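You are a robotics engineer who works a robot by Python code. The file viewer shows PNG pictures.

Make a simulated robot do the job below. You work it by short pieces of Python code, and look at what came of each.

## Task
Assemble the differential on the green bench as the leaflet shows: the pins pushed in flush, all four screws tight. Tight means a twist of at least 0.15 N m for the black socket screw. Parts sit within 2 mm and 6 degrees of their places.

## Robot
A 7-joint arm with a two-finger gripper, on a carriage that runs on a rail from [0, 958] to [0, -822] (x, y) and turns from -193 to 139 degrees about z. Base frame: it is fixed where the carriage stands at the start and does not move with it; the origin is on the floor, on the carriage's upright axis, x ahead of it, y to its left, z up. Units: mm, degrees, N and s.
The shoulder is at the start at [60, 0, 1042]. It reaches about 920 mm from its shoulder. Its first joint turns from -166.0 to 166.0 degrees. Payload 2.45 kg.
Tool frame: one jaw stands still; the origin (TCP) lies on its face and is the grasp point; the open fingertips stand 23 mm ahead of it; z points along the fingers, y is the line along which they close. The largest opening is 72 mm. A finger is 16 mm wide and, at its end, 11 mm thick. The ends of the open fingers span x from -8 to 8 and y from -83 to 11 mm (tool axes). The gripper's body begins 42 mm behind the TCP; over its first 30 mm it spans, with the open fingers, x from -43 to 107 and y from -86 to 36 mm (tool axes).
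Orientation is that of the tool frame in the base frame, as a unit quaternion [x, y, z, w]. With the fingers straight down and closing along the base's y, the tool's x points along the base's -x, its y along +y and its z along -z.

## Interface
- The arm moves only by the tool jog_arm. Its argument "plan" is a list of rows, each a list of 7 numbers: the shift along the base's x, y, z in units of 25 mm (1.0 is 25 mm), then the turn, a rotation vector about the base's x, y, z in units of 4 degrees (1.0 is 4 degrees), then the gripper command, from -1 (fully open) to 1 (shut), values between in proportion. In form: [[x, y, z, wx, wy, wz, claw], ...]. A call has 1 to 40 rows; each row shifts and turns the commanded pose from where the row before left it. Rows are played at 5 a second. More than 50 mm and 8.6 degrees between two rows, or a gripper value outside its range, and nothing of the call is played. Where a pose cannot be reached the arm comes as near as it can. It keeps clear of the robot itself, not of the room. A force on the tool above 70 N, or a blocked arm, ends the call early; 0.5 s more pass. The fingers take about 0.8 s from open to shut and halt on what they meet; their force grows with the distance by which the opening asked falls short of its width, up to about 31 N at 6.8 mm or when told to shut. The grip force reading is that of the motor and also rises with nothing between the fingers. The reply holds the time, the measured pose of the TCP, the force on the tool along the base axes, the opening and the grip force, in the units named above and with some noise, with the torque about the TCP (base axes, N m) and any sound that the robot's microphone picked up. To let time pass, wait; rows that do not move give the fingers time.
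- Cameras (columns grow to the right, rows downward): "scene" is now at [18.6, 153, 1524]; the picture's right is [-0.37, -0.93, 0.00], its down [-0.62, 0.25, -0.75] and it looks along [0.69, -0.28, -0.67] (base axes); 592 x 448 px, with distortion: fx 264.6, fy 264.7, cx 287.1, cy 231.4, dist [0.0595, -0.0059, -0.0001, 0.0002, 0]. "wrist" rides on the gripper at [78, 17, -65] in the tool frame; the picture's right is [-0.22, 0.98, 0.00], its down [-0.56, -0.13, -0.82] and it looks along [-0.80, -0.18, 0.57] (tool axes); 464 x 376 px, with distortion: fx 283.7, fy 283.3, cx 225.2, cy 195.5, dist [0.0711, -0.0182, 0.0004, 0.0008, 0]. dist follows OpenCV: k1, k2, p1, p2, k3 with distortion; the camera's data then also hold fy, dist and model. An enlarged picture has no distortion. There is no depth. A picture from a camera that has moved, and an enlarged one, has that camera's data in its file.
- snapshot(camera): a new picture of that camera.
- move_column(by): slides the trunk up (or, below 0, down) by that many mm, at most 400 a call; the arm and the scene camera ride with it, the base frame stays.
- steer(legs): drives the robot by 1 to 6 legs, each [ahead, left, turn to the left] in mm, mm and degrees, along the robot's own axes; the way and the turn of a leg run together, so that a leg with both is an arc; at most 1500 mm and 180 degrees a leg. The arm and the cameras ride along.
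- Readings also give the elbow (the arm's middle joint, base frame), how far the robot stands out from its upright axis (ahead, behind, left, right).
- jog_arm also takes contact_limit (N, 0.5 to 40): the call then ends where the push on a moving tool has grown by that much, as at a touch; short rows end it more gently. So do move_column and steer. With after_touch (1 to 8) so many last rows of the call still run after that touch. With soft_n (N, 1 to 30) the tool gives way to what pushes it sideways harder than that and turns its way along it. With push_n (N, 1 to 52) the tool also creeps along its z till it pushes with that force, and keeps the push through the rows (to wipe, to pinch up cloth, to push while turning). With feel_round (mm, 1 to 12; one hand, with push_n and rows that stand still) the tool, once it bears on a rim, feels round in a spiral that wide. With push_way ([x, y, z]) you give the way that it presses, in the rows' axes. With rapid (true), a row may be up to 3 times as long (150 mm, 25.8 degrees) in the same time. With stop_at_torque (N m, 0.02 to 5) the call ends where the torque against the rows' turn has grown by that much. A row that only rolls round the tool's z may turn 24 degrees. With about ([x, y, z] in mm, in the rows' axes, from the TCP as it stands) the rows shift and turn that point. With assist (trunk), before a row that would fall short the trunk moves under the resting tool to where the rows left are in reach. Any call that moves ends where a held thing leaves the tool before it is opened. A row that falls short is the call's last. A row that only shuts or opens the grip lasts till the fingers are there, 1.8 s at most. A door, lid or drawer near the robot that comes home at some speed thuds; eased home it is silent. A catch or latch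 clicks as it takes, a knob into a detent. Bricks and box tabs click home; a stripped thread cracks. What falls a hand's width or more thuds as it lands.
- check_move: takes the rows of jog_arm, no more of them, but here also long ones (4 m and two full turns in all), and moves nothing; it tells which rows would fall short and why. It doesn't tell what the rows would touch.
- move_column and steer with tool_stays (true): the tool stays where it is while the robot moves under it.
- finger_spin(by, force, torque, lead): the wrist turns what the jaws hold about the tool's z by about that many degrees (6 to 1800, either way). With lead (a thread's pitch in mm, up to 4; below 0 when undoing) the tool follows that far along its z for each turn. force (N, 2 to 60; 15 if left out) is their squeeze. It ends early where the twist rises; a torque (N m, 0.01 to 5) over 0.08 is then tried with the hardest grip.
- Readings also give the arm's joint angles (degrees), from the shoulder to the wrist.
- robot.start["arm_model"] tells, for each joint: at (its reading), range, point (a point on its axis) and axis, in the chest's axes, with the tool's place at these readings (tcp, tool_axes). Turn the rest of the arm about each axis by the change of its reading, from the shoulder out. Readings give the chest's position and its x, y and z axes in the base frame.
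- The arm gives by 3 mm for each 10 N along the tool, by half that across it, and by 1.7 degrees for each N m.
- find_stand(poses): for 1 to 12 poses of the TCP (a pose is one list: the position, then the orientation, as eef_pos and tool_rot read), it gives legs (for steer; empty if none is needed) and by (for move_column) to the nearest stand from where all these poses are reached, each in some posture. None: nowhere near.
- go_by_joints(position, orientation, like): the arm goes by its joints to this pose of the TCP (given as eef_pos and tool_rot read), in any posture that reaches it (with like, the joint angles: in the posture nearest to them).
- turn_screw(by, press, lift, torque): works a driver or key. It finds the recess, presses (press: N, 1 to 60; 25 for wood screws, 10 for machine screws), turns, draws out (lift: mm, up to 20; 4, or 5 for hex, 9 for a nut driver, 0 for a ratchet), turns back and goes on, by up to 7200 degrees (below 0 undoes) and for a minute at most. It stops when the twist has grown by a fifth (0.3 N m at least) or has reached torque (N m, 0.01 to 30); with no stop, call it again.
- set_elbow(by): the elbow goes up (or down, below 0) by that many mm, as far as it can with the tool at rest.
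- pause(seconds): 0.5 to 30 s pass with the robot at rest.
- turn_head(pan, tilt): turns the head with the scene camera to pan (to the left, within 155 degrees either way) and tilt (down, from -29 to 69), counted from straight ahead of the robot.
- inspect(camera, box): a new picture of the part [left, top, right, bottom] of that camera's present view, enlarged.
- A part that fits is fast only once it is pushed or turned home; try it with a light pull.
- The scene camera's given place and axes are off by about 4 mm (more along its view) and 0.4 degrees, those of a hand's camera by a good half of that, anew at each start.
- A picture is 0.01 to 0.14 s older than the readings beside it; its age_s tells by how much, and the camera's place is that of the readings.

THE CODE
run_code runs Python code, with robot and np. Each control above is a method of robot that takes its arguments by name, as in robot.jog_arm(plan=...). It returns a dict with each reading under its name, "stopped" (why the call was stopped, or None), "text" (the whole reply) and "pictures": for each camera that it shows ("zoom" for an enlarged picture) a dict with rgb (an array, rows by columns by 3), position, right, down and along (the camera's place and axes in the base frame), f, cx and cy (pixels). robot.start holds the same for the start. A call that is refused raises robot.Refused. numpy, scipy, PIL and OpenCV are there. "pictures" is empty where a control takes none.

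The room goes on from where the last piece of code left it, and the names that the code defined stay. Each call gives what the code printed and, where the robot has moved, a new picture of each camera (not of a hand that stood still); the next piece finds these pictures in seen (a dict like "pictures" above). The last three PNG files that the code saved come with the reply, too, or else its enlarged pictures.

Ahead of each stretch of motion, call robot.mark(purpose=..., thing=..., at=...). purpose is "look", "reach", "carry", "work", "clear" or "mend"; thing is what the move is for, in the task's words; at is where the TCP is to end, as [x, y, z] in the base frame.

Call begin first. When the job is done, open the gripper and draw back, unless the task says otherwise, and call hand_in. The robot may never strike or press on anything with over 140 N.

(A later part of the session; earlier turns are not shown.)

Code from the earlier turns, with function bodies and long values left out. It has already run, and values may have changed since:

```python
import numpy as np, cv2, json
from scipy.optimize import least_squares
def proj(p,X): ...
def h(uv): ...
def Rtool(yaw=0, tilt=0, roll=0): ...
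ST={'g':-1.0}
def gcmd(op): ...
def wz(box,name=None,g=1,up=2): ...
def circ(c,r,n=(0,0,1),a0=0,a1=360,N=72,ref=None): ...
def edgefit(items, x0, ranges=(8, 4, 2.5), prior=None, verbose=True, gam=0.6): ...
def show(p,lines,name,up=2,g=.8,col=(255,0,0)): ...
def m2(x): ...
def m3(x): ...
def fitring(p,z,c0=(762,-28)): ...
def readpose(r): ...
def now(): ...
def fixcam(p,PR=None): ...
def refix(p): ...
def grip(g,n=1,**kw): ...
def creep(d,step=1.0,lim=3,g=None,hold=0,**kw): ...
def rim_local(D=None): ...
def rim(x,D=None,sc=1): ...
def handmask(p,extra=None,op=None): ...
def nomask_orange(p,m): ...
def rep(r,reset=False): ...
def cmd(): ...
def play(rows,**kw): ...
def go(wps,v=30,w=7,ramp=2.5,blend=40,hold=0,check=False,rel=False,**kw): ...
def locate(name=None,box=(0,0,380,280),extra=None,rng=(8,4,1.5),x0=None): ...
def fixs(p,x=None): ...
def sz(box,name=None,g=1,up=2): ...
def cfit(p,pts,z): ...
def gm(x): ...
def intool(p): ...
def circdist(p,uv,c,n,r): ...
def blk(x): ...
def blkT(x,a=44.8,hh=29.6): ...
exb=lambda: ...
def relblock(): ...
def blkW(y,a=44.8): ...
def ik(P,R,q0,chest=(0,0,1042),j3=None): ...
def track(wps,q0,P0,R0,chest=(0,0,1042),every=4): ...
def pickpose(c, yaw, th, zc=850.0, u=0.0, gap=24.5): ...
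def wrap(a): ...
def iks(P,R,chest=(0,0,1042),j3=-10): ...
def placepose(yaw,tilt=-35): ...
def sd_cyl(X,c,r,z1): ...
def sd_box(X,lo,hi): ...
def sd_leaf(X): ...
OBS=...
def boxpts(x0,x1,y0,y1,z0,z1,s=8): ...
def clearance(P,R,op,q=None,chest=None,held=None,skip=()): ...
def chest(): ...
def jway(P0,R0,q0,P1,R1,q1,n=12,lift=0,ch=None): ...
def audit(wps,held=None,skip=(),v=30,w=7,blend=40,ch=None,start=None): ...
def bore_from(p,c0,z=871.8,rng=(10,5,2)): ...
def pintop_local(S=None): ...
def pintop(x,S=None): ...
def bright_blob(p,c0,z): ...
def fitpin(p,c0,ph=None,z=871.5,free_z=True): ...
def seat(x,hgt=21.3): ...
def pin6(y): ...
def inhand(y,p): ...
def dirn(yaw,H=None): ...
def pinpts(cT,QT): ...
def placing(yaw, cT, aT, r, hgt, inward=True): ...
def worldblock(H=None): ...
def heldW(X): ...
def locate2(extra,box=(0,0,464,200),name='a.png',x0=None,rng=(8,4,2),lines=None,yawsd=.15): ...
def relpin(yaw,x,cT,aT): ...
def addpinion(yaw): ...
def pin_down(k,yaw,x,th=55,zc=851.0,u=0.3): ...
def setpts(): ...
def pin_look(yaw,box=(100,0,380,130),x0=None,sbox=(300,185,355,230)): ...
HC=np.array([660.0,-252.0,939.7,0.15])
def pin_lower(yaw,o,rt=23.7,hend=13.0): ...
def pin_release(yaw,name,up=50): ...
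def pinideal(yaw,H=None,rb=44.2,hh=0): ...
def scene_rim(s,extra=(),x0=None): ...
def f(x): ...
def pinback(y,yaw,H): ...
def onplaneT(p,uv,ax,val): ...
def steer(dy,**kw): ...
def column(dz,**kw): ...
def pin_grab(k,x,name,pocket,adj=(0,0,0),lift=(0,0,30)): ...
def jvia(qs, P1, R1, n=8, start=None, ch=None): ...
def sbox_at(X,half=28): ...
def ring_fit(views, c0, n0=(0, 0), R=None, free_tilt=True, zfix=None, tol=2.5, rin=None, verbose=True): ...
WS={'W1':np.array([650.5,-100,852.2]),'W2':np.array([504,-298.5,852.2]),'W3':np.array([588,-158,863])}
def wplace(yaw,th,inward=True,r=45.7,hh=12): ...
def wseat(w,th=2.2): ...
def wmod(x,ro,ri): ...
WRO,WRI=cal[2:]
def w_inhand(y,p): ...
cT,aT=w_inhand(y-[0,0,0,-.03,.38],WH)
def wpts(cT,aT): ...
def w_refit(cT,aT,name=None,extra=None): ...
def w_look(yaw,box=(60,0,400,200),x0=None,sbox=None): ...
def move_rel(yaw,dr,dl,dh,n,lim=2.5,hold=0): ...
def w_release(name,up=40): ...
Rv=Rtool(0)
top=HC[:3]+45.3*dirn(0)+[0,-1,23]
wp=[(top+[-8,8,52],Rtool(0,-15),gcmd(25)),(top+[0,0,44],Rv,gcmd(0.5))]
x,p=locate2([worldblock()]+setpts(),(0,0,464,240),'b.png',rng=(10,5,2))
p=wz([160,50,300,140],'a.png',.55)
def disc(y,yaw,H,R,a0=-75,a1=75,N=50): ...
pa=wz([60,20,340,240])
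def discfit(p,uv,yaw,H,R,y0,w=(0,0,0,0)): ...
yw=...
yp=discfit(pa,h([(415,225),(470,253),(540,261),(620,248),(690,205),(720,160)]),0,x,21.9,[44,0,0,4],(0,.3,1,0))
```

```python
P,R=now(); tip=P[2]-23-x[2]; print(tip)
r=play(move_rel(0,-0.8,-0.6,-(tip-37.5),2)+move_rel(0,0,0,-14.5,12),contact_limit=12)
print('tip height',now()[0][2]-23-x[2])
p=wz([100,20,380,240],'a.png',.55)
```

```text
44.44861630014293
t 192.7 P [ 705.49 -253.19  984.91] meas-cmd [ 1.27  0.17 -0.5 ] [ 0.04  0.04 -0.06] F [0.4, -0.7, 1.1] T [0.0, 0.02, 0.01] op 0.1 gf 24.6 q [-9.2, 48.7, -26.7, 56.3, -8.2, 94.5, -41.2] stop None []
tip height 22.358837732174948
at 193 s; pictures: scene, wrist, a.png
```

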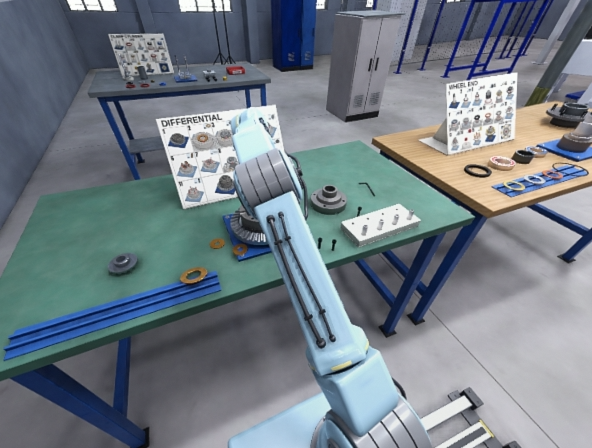

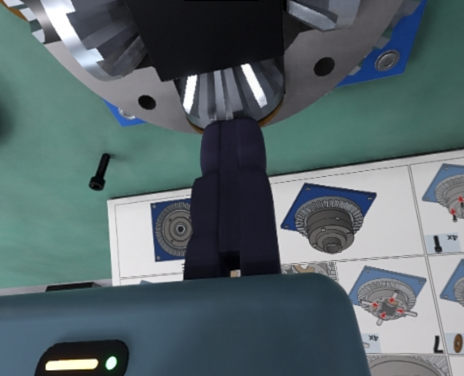

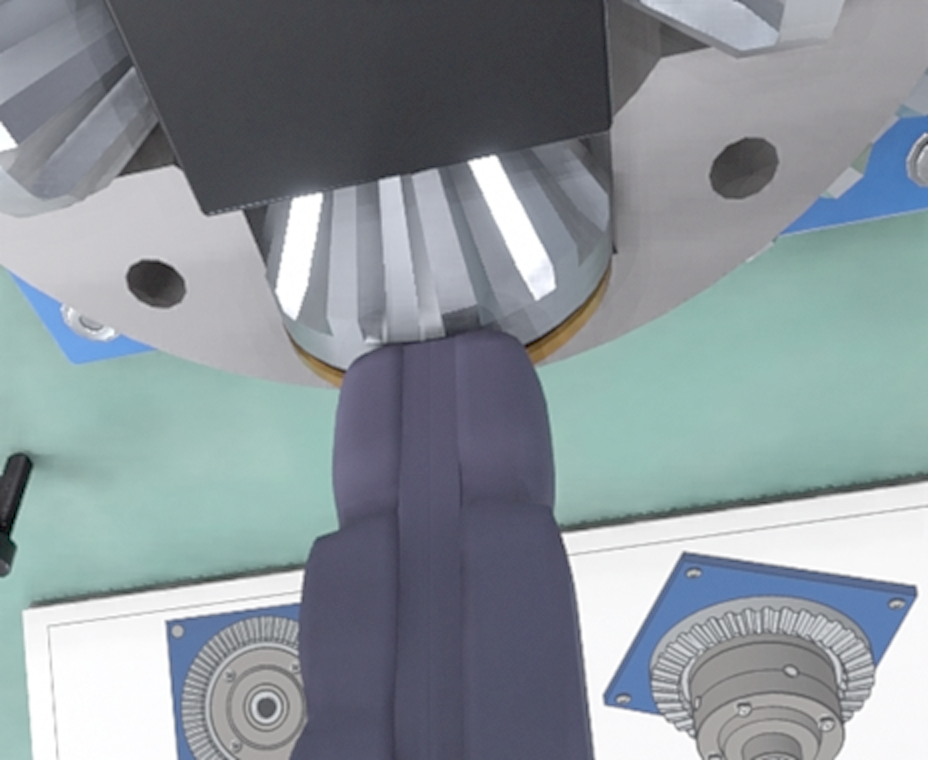

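```python
r=creep((0,0,-1.6),0.5,5,hold=1); print('tip height',now()[0][2]-23-x[2])
robot.mark(purpose='clear',thing='first small washer',at=(cmd()[0]+[0,0,25]).round().tolist())
P,R=cmd(); r=go([(P+[0,0,6],R,gcmd(0.5)),(P+[-3,3,26],R,gcmd(25))],v=12,ramp=1.5,blend=4)
p=wz([150,20,310,130],'a.png',.55); p=wz([0,0,464,260],'b.png',.55)
```

```text
t 193.9 P [ 704.24 -254.5   984.87] meas-cmd [-0.54 -1.5   1.55] [ 0.08  0.08 -0.09] F [-0.3, 0.1, 0.2] T [0.0, 0.01, -0.02] op 0.1 gf 24.3 q [-9.2, 48.6, -26.7, 56.4, -8.2, 94.4, -41.3] stop None []
tip height 22.32335408498352
t 195.0 P [ 701.12 -250.3  1011.1 ] meas-cmd [-0.59  0.28  1.55] [-0.05 -0.03  0.04] F [0.0, -0.4, -0.2] T [0.01, -0.01, 0.0] op 25.0 gf 0.1 q [-9.2, 47.4, -26.8, 54.1, -10.7, 98.7, -42.3] stop None []
at 195 s; pictures: scene, wrist, a.png, b.png
```

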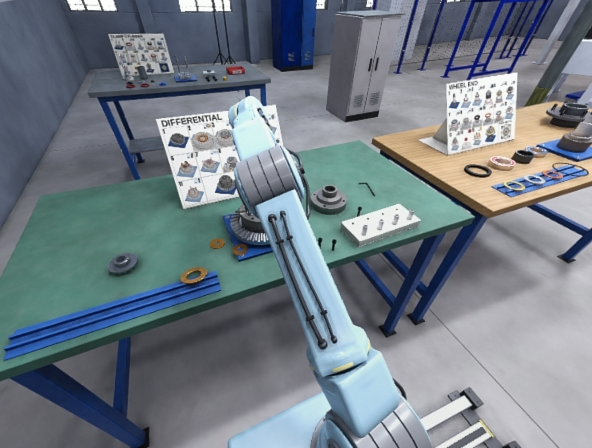

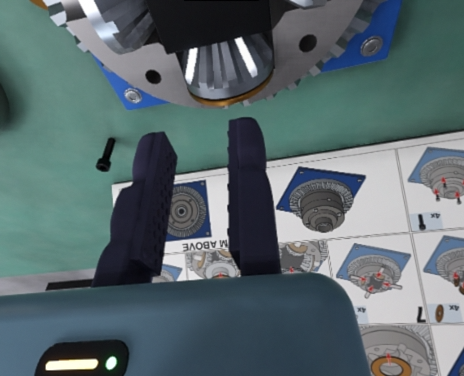

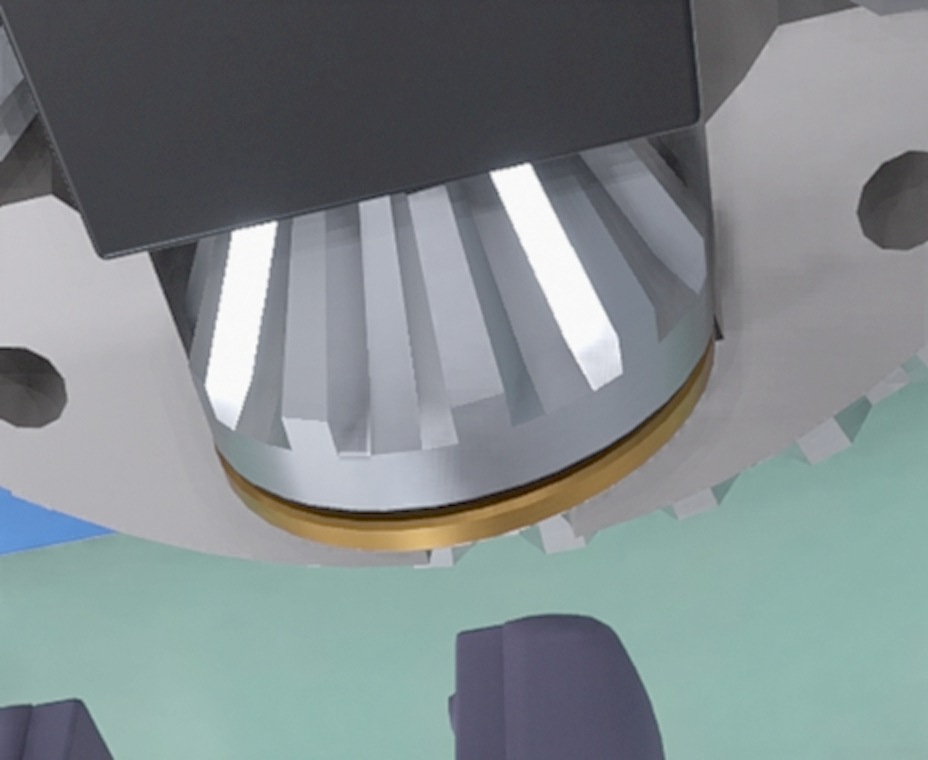

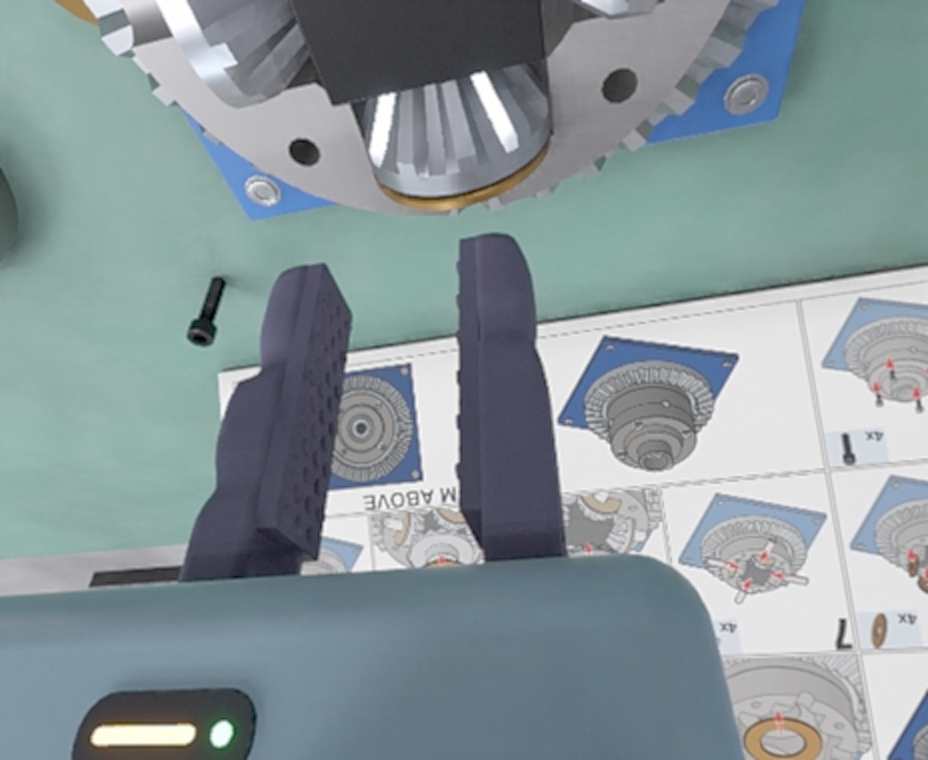

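```python
import inspect as _i
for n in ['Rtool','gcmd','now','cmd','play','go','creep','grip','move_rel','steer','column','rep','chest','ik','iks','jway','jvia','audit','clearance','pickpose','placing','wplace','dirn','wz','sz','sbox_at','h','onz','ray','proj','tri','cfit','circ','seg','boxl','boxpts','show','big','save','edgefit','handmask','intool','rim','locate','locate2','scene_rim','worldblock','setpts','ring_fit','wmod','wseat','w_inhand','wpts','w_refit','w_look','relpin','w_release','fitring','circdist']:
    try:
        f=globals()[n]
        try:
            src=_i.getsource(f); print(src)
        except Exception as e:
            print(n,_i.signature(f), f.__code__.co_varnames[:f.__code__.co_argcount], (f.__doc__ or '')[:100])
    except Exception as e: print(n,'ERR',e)
p=robot.snapshot(camera='scene'); q=robot.snapshot(camera='wrist')
```

```text
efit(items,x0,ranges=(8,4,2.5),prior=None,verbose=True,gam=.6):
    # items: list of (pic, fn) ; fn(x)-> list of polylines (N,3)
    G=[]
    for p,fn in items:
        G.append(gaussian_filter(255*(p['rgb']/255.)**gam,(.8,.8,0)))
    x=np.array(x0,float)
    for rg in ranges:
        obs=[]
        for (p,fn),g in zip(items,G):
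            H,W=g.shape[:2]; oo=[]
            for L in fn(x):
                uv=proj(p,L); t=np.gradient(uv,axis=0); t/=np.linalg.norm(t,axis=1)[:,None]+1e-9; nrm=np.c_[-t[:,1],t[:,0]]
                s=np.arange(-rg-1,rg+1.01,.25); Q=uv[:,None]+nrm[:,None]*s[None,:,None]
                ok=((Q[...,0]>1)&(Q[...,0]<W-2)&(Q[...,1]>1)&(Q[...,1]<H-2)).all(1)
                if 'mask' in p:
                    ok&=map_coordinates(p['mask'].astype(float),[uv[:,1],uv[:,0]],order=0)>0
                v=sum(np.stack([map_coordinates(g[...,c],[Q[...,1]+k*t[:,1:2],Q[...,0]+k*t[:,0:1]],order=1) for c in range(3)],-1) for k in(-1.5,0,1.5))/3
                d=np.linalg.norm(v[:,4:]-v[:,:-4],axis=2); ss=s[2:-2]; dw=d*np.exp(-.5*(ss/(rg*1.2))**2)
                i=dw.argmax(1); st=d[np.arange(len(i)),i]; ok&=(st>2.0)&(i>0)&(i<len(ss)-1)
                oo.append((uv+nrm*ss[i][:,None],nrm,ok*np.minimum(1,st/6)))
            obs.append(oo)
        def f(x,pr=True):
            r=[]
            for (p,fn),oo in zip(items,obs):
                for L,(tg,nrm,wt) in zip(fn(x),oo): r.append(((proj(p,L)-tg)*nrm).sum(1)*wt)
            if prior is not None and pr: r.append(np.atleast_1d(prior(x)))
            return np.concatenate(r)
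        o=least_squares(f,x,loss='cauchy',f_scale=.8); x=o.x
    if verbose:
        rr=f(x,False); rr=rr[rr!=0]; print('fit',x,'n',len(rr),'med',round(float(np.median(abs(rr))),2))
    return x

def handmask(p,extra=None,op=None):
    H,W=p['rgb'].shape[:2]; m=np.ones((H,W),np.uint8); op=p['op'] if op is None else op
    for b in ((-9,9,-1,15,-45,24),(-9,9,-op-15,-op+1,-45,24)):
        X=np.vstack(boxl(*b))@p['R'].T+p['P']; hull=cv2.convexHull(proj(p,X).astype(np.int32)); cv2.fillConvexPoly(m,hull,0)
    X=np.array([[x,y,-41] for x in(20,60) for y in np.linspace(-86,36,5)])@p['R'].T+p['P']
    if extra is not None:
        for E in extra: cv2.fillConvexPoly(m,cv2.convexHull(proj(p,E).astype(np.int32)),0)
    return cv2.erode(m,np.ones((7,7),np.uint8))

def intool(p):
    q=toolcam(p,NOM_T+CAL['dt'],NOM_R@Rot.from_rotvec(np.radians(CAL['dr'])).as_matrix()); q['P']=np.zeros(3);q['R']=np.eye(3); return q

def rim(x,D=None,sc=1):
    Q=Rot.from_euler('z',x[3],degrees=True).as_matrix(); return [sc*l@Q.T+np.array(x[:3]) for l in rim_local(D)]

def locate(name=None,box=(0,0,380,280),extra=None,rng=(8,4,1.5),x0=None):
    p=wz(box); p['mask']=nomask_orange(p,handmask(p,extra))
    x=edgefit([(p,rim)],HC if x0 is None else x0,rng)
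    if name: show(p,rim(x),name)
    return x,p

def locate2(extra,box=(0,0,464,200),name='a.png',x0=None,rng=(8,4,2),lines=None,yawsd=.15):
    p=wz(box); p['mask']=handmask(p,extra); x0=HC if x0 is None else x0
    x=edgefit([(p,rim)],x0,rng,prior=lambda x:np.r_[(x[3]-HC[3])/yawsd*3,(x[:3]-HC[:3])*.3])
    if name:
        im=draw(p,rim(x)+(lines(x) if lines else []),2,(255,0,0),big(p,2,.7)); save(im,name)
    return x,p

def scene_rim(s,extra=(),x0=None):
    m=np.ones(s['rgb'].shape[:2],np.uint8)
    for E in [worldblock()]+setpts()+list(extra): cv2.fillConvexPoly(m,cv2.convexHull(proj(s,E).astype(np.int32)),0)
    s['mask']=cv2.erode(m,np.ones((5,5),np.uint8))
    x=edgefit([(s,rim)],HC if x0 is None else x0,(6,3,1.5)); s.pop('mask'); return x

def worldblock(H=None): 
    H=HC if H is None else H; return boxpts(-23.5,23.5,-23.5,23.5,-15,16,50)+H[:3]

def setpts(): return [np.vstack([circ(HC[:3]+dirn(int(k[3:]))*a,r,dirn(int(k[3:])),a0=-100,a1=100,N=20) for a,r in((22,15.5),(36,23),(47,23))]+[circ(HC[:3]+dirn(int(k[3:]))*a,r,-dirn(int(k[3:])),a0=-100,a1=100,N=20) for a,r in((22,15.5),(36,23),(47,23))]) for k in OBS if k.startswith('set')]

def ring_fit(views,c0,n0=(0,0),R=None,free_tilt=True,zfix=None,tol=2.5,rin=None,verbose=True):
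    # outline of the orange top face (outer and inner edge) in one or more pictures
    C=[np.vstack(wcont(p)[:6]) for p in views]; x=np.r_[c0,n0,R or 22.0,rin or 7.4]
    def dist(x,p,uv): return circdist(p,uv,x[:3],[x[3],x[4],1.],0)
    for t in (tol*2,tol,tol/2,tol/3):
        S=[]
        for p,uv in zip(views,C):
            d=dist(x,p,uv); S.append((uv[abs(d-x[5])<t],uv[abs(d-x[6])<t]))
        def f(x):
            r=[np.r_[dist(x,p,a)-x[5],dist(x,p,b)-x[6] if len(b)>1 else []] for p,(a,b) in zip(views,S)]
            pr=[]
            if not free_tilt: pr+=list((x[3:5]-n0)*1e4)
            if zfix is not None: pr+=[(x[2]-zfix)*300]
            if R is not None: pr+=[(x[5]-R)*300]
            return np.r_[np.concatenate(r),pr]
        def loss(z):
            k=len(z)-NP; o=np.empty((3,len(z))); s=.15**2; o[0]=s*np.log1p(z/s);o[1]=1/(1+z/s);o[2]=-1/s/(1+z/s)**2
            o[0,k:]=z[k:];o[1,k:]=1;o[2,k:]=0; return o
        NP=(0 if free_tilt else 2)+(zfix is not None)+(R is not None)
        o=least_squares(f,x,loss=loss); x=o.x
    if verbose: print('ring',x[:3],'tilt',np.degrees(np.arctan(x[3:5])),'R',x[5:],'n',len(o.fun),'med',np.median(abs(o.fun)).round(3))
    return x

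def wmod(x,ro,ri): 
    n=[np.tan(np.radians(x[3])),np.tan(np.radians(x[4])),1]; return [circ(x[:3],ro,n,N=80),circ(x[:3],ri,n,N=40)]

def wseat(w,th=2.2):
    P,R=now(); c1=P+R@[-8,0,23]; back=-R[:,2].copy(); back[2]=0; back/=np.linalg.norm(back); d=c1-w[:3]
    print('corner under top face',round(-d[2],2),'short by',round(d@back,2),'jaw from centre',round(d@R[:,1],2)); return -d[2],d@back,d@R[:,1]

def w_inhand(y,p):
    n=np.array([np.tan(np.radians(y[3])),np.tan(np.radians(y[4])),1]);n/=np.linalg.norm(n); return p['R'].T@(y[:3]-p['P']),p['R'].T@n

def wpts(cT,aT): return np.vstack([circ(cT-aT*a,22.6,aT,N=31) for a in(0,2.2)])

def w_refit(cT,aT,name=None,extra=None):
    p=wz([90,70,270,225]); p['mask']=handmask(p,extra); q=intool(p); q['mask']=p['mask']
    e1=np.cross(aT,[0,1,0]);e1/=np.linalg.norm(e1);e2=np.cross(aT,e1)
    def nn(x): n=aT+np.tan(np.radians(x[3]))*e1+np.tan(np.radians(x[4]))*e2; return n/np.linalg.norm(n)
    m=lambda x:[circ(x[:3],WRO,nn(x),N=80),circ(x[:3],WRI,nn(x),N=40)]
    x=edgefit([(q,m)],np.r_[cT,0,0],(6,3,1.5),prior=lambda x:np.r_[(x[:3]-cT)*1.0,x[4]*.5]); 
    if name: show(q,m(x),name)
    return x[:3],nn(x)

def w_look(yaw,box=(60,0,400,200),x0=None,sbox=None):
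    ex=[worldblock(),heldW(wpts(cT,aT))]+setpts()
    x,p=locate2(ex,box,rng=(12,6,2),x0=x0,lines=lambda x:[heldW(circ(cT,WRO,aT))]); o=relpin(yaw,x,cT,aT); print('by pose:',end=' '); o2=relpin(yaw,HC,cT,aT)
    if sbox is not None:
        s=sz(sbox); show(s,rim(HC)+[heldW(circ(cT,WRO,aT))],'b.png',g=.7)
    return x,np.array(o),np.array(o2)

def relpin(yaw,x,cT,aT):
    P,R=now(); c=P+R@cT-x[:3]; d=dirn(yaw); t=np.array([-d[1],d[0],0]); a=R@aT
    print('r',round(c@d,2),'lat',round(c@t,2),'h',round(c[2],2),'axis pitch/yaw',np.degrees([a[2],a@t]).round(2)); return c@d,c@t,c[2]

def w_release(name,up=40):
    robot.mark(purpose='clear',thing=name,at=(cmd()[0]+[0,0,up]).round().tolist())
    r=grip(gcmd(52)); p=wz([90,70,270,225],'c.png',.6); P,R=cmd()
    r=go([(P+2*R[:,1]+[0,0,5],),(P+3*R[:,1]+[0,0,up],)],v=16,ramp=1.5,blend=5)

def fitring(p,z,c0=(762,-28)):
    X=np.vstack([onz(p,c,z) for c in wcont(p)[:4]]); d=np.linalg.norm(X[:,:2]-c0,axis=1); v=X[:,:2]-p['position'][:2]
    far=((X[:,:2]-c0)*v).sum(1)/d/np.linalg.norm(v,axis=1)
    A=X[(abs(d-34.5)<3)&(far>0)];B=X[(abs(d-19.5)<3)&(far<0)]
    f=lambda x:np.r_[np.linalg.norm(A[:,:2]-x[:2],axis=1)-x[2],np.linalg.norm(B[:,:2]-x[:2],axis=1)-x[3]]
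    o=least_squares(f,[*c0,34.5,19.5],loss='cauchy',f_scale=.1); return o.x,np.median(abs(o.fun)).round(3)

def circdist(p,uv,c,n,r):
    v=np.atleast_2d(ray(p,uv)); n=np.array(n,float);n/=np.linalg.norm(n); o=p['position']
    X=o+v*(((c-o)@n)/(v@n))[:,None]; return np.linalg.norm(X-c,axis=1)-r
at 195 s; pictures: none, as the robot has not moved
```

```python
print({k:(v.shape if hasattr(v,'shape') else v) for k,v in OBS.items()}); print(WS); print(WRO,WRI,cT,aT)
s=sz([100,90,500,400],'a.png',.8); p=wz([0,0,464,376],'b.png',.7)
```

```text
{'bench': <function <lambda> at 0x7faba15f3ba0>, 'plate': <function <lambda> at 0x7faba0bbf7e0>, 'ring': <function <lambda> at 0x7faba15f39c0>, 'case': <function <lambda> at 0x7faba15f3b00>, 'block': <function <lambda> at 0x7faba1615ee0>, 'cover': <function <lambda> at 0x7faba160c540>, 'leaf': <function sd_leaf at 0x7faba15f3240>, 'holder': <function <lambda> at 0x7faba160c720>, 'gear2': <function <lambda> at 0x7faba160c2c0>, 'rack': <function <lambda> at 0x7faba160ce00>, 'bigwasher': <function <lambda> at 0x7faba160c5e0>, 's1': <function <lambda> at 0x7faba160cd60>, 's2': <function <lambda> at 0x7faba160c860>, 's4': <function <lambda> at 0x7faba160c0e0>, 's3': <function <lambda> at 0x7faba160c400>, 'set-90': <function addpinion.<locals>.f at 0x7faba0d589a0>, 'set90': <function addpinion.<locals>.f at 0x7faba160f420>, 'set0': <function addpinion.<locals>.f at 0x7faba0d5bec0>, 'set-180': <function addpinion.<locals>.f at 0x7faba15f28e0>}
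{'W1': array([ 650.5, -100. ,  852.2]), 'W2': array([ 504. , -298.5,  852.2]), 'W3': array([ 588, -158,  863])}
22.137534381365914 8.26624050929998 [ -7.17 -22.57  20.25] [ 0.85  0.   -0.53]
at 195 s; pictures: a.png, b.png
```

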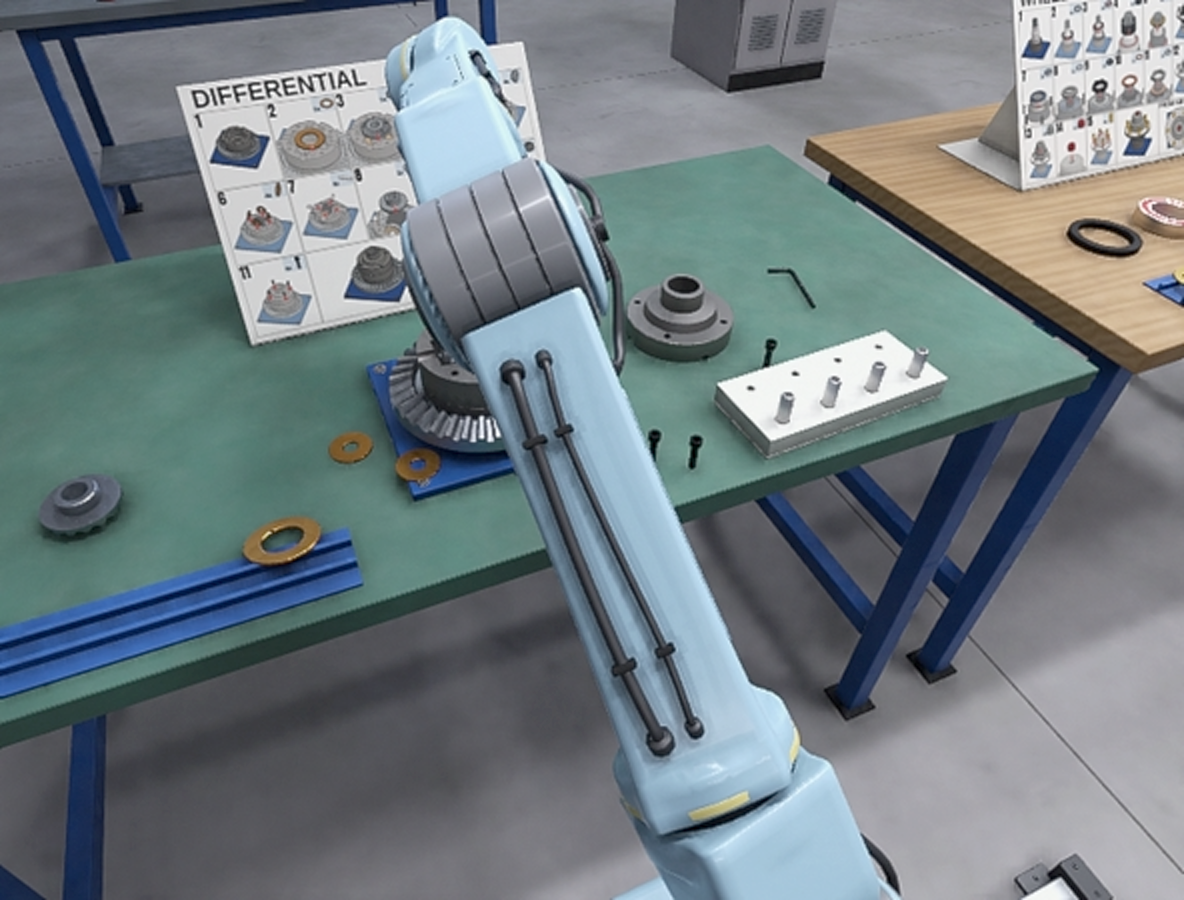

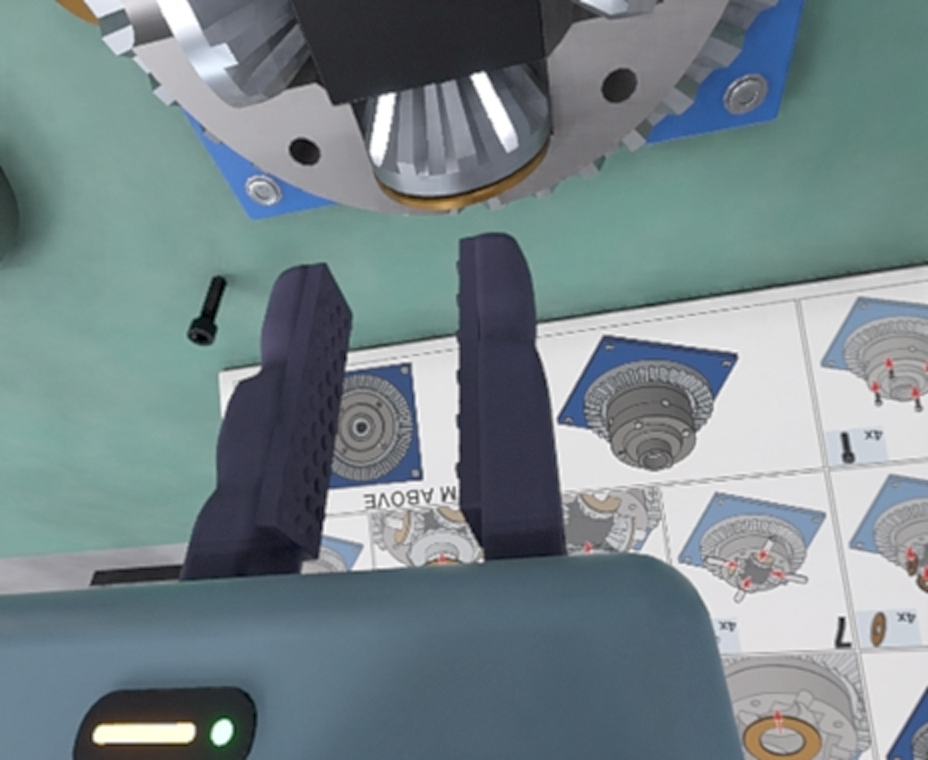

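```python
s=sz(sbox_at([620,-130,855],32))
x1=ring_fit([s],WS['W1'],R=22.76,free_tilt=False,zfix=852.2)
x3=ring_fit([s],WS['W3'],R=22.76,free_tilt=False,zfix=863)
show(s,[circ(x1[:3],22.5),circ(x3[:3],22.5)],'a.png')
c=WS['W1']; Pp,Rp=pickpose(c,90,58,850,-0.7,25)
P0,R0=cmd(); q0=ST['r']['joint angles']
wps=jway(P0,R0,q0,Pp+[0,0,30],Rp,[-28,57,0,71,-83,108,-78],lift=40)
wps=[(P,R,gcmd(56)) for P,R in wps]
qe=audit(wps,v=34,w=8)
print(Pp,Rp)
```

```text
ring [ 650.48 -100.8   852.2 ] tilt [-0.  0.] R [22.76  7.7 ] n 359 med 0.099
ring [ 587.57 -159.    863.  ] tilt [-0. -0.] R [22.76  7.46] n 437 med 0.188
16 rows; maxstep [2. 1. 0. 2. 5. 2. 4.] ikerr 0.0 minJ6 98.0 end [-41.  58. -27.  71. -60.  98. -87.] 
 {'finger': ('set90', 6.8, 5), 'body': ('bigwasher', 35.9, 15), 'wrist': ('bigwasher', 64.6, 15), 'arm': ('gear2', 74.5, 15)}
every row is in reach
[625.5  -85.43 868.97] [[-0.   -1.   -0.  ]
 [-0.53  0.   -0.85]
 [ 0.85  0.   -0.53]]
at 195 s; pictures: scene, wrist, a.png
```

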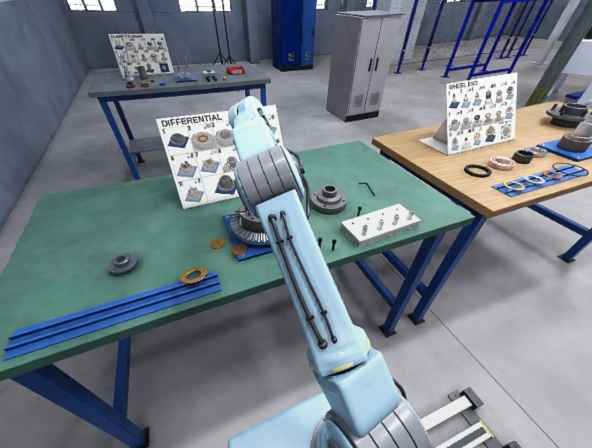

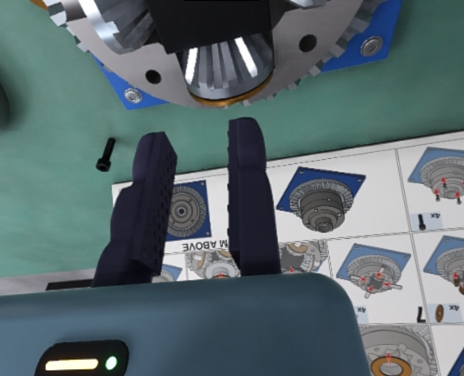

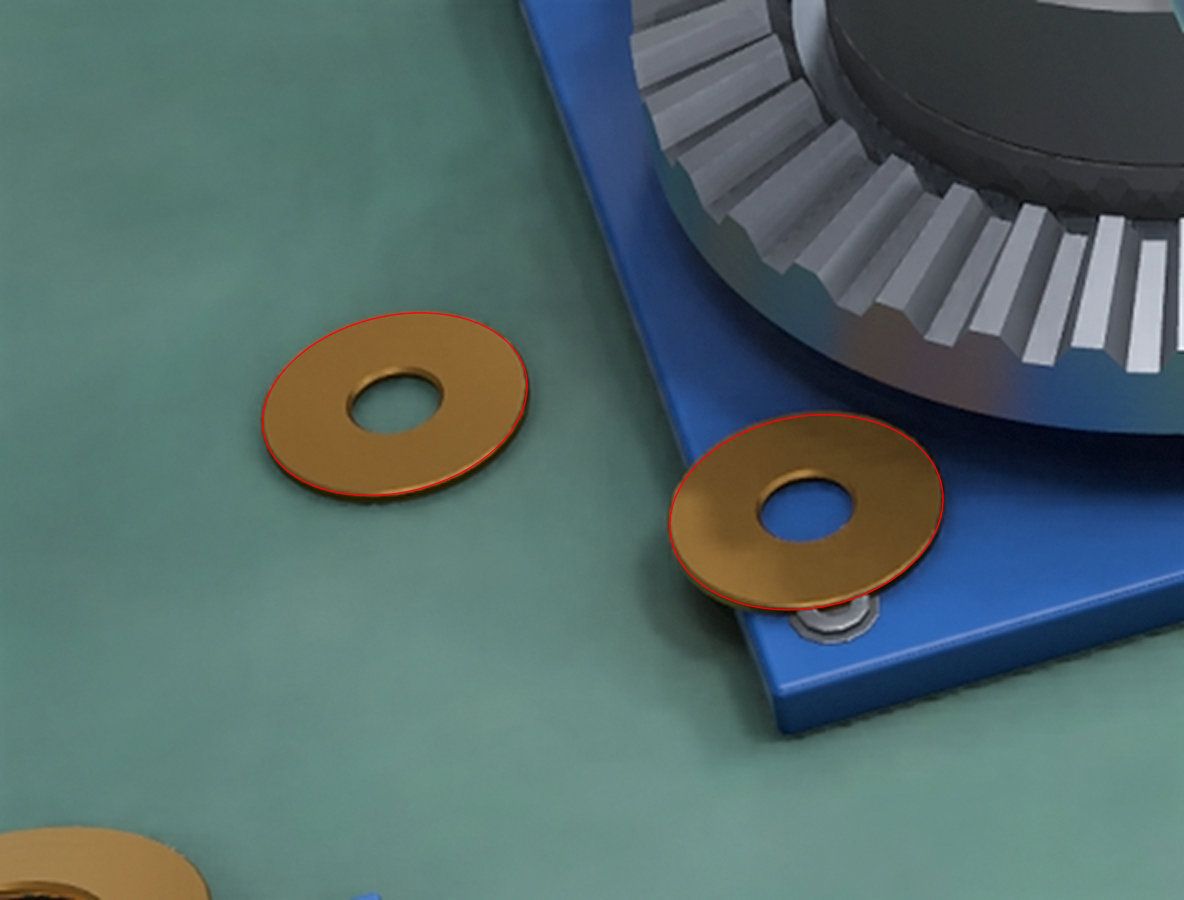

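```python
wps=jway(P0,R0,q0,Pp+[0,0,25],Rp,[-28,57,0,71,-83,108,-78],lift=70)
wps=[(P,R,gcmd(56)) for P,R in wps]
qe=audit(wps,v=34,w=8)
robot.mark(purpose='reach',thing='small washer',at=Pp.round().tolist())
r=go(wps,v=34,w=8,hold=1)
p=wz([60,20,340,250]); 
xw=ring_fit([p],WS['W1'],R=22.76,free_tilt=False,zfix=852.2)
show(p,[circ(xw[:3],22.5)],'a.png',g=.7); wseat(xw)
```

```text
16 rows; maxstep [3. 2. 0. 2. 6. 3. 5.] ikerr 0.0 minJ6 98.0 end [-41.  58. -27.  71. -60.  98. -86.] 
 {'finger': ('bench', 25.0, 15), 'body': ('bigwasher', 33.3, 15), 'wrist': ('bigwasher', 60.2, 15), 'arm': ('gear2', 70.3, 15)}
every row is in reach
t 198.6 P [626.21 -85.3  894.65] meas-cmd [0.89 0.17 0.85] [-0.03 -0.1   0.09] F [-0.6, -1.1, 0.3] T [0.04, 0.01, 0.01] op 56.6 gf 0.1 q [-41.1, 58.1, -26.9, 70.3, -60.2, 98.0, -86.9] stop None []
ring [ 649.39 -100.26  852.2 ] tilt [ 0. -0.] R [22.76  7.4 ] n 438 med 0.089
corner under top face -23.49 short by -0.26 jaw from centre 23.09
at 199 s; pictures: scene, wrist, a.png
```

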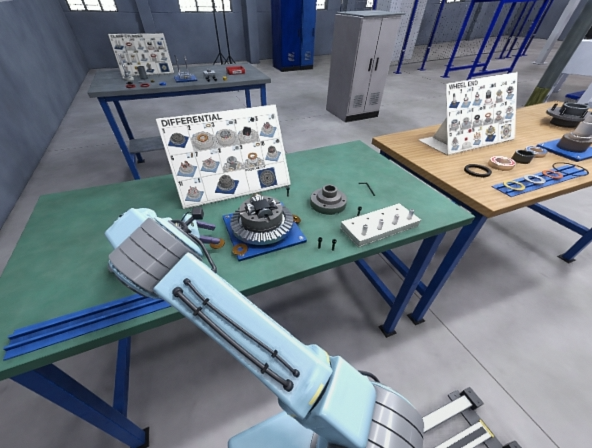

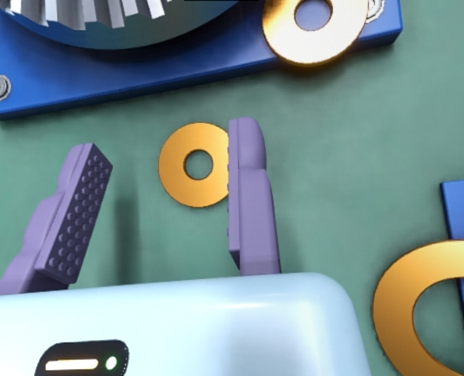

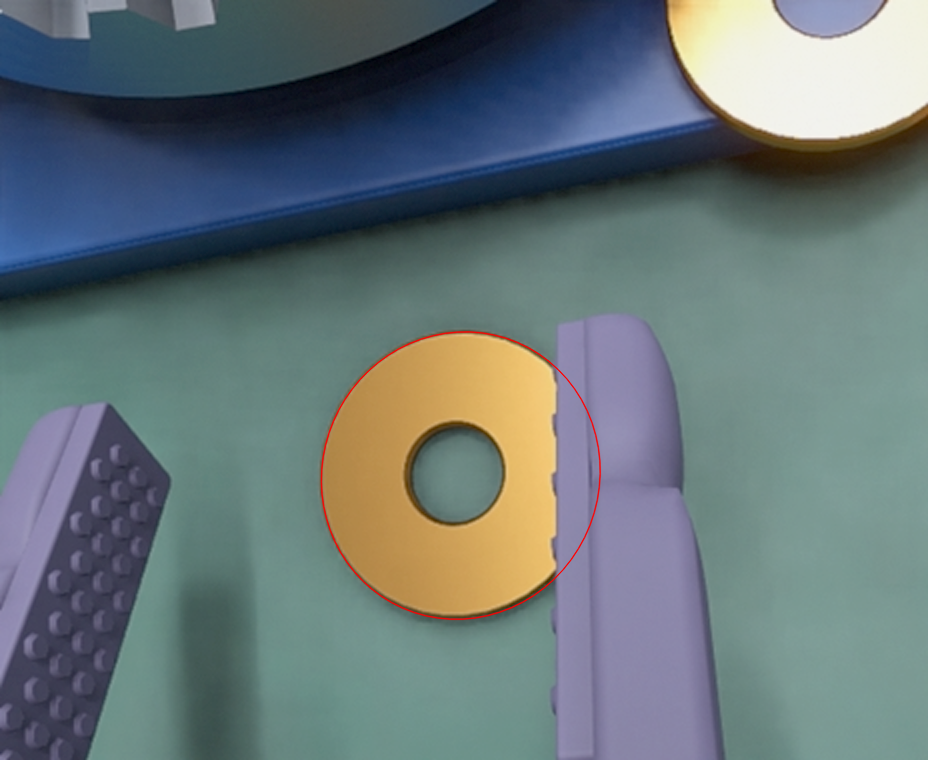

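```python
s=sz(sbox_at(HC[:3]+[0,-20,-20],45),'b.png',.7); S_case=s
Pp,Rp=pickpose(xw,90,58,850,-0.7,25)
r=go([(Pp+[0,0,3],Rp)],v=10,rel=True,hold=1)
r=creep([0,0,-5],step=.6,lim=2.5)
p=wz([90,70,270,225]); xw2=ring_fit([p],xw[:3],R=22.76,free_tilt=False,zfix=852.2); wseat(xw2); show(p,[circ(xw2[:3],22.5)],'a.png',g=.7)
```

```text
t 200.1 P [623.54 -85.52 871.75] meas-cmd [-0.35  0.36  0.41] [-0.06 -0.21  0.13] F [-0.4, 0.6, -1.1] T [-0.01, 0.0, 0.01] op 56.6 gf 0.1 q [-40.9, 59.6, -26.0, 71.4, -59.3, 95.7, -83.7] stop None []
t 202.3 P [624.57 -86.31 869.19] meas-cmd [ 0.81 -0.56  2.71] [-0.09 -0.21  0.08] F [-0.5, 0.3, 0.0] T [0.03, 0.01, -0.02] op 56.6 gf 0.0 q [-40.8, 59.8, -25.9, 71.5, -59.2, 95.4, -83.3] stop stopped in row 9: the force on the tool changed by as much as was asked; the commanded pose now lies on the row's line, as far along as the tool got []
ring [650.14 -99.68 852.2 ] tilt [ 0. -0.] R [22.76  7.47] n 896 med 0.12
corner under top face 1.96 short by -1.86 jaw from centre 25.51
at 202 s; pictures: scene, wrist, b.png, a.png
```

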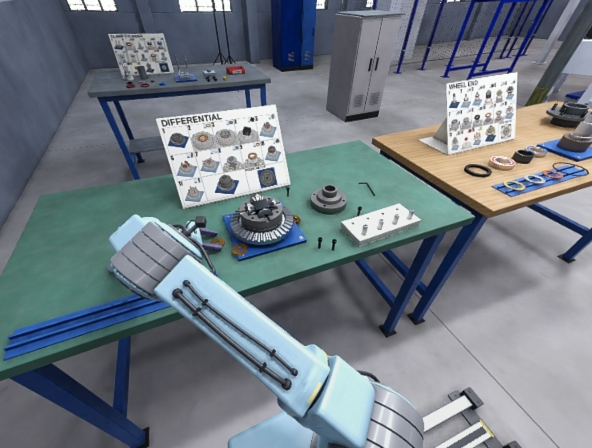

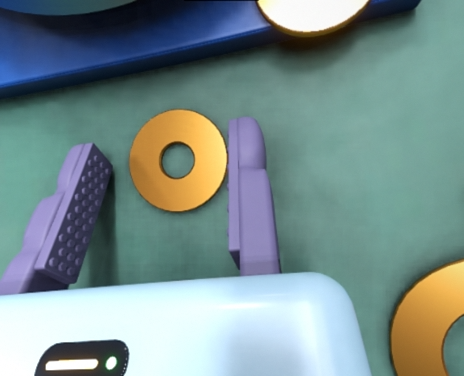

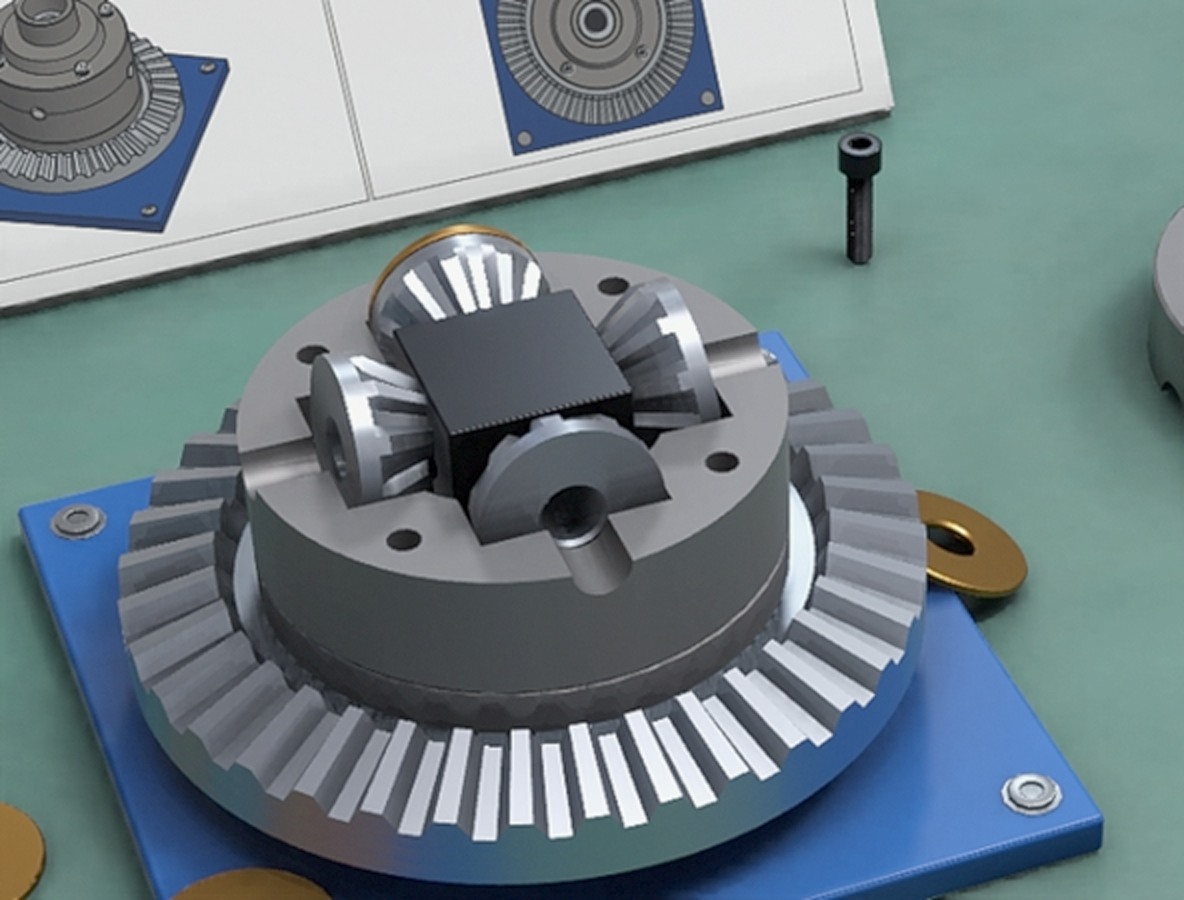

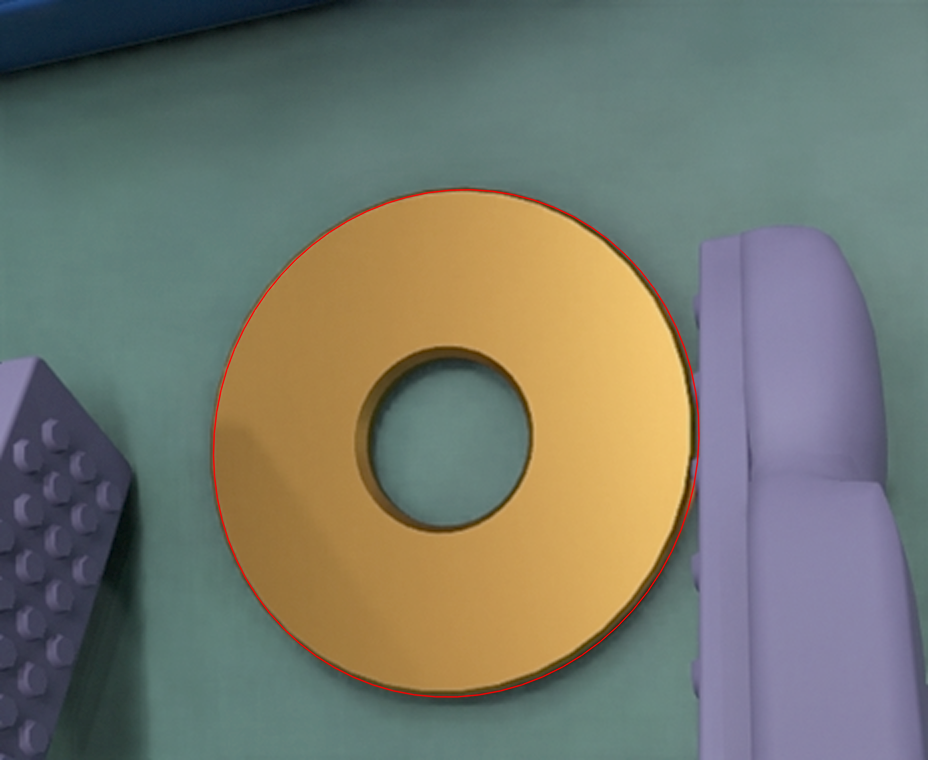

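```python
r=play([[0,0,0,0,0,0,gcmd(o)] for o in (50,48,46,44,42,42)])
p=wz([90,70,270,225]); p['mask']=handmask(p)
y=edgefit([(p,lambda x:wmod(x,WRO,WRI))],np.r_[xw2[:3]+[-2.7,0,0],0,0],(12,6,2)); show(p,wmod(y,WRO,WRI),'a.png',g=.7)
print(w_inhand(y,p))
```

```text
t 204.0 P [624.61 -86.71 869.26] meas-cmd [ 0.05 -0.51  0.09] [ 0.18  0.3  -0.11] F [0.4, 0.7, 0.0] T [0.01, 0.02, 0.04] op 44.5 gf 10.9 q [-40.7, 59.8, -25.9, 71.4, -59.1, 95.5, -83.7] stop None ['mean force: [0.23, 0.02, 0.23]']
fit [ 647.1  -100.44  852.41    0.3    -0.3 ] n 95 med 0.05
(array([ -6.94, -22.55,  20.53]), array([ 0.85, -0.  , -0.53]))
at 204 s; pictures: scene, wrist, a.png
```

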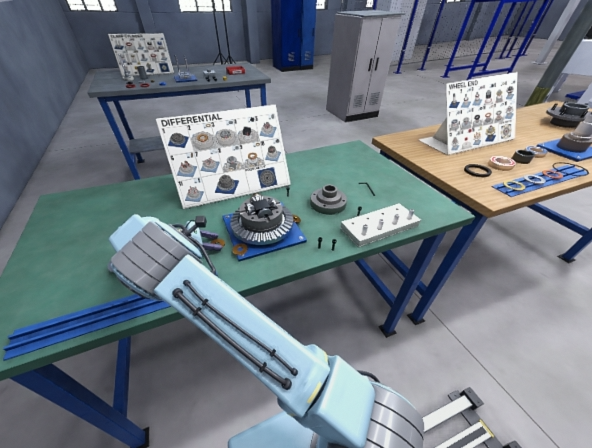

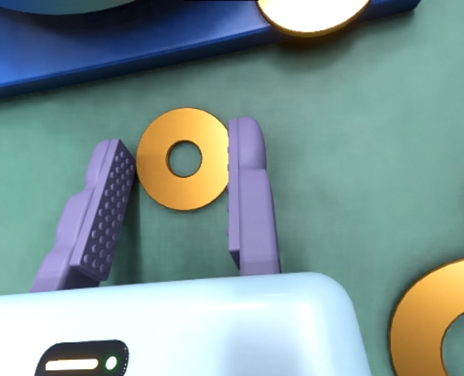

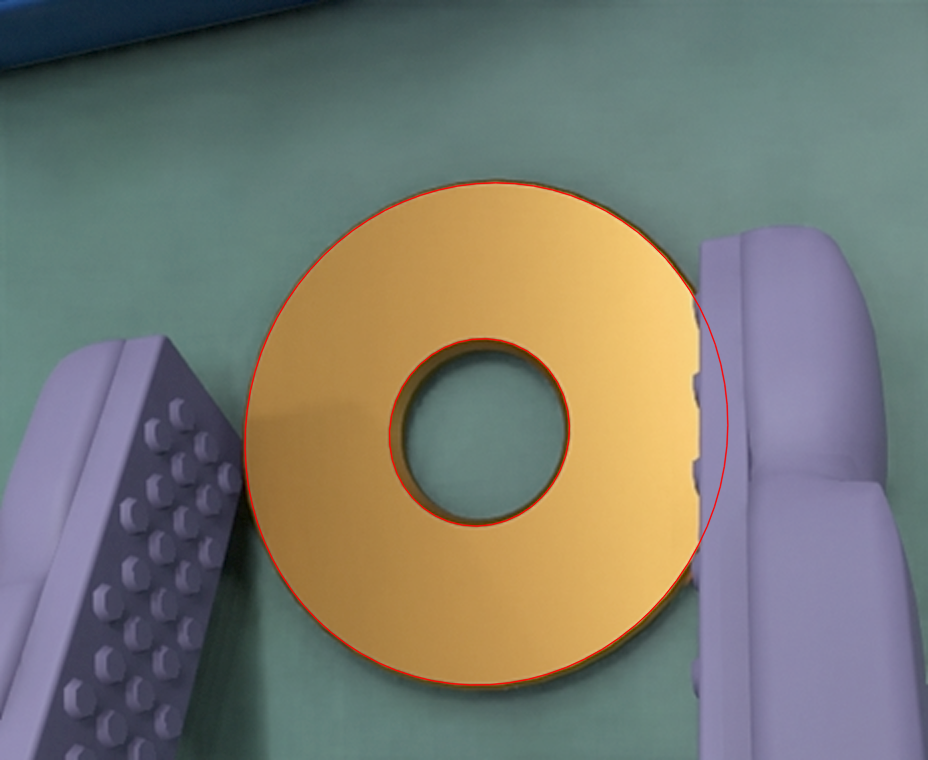

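```python
cT,aT=w_inhand(y,p)
P0,R0=cmd(); q0=ST['r']['joint angles']
P1,R1=placing(90,cT,aT,46,37)
w2=jway(P0+[0,0,45],R0,q0,P1+[0,0,12],R1,[9,39,0,80,10,83,-137],lift=65)
wps=[(P0+[0,0,45],R0)]+w2+[(P1,R1)]
qe=audit(wps,held=wpts(cT,aT),skip=('bench',),v=26,w=7)
print(P1)
```

```text
19 rows; maxstep [3. 2. 0. 2. 7. 2. 5.] ikerr 0.0 minJ6 96.0 end [  -6.   39.  -26.   79.   18.   96. -149.] 
 {'finger': ('set90', 7.2, 14), 'body': ('bigwasher', 22.0, 0), 'wrist': ('bigwasher', 43.0, 0), 'arm': ('gear2', 55.4, 0), 'held': ('set90', -1.5, 17)}
every row is in reach
[ 637.32 -222.72  990.49]
at 204 s; pictures: scene, wrist
```

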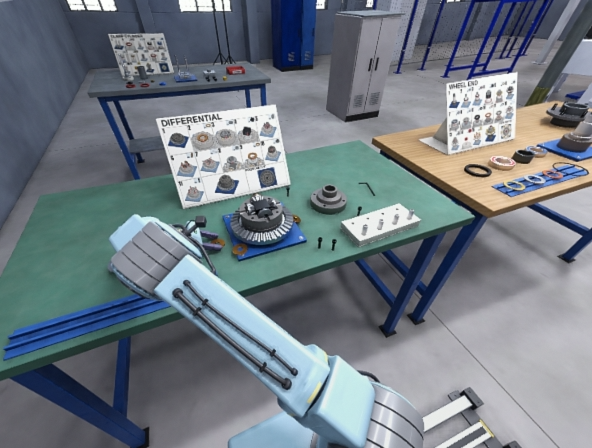

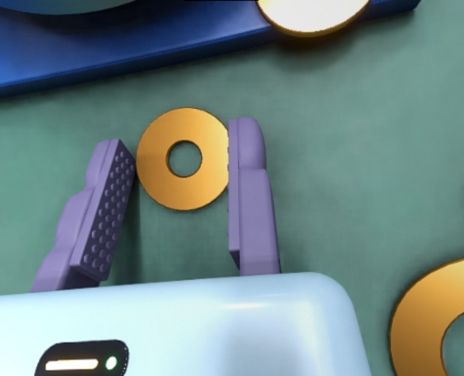

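```python
P1,R1=placing(90,cT,aT,46.5,37)
w2=jway(P0+[0,0,45],R0,q0,P1+[0,6,14],R1,[9,39,0,80,10,83,-137],lift=70)
wps=[(P0+[0,0,45],R0)]+w2+[(P1,R1)]
robot.mark(purpose='carry',thing='small washer',at=placing(90,cT,aT,44.5,14)[0].round().tolist())
r=go(wps,v=24,w=6.5,ramp=3,hold=2)
cT,aT=w_refit(cT,aT,'c.png'); print(cT,aT)
x,o,o2=w_look(90,sbox=sbox_at(HC[:3]+[0,45,15],26))
```

```text
t 208.7 P [ 636.79 -222.12  989.9 ] meas-cmd [-0.67  0.12 -0.74] [0.08 0.16 0.15] F [0.0, -0.1, -0.5] T [0.01, 0.0, 0.0] op 44.5 gf 10.6 q [7.6, 37.2, -2.1, 78.5, 8.7, 87.3, -137.4] stop None ['mean force: [0.42, 0.03, -0.28]']
fit [ -6.5  -22.38  20.31   0.49   0.63] n 89 med 0.29
[ -6.5  -22.38  20.31] [ 0.85 -0.01 -0.52]
fit [ 660.73 -253.3   940.55    0.14] n 31 med 0.18
r 47.49 lat 1.52 h 35.48 axis pitch/yaw [-0.57 -0.78]
by pose: r 46.18 lat 0.79 h 36.32 axis pitch/yaw [-0.57 -0.78]
at 209 s; pictures: scene, wrist, c.png, a.png, b.png
```

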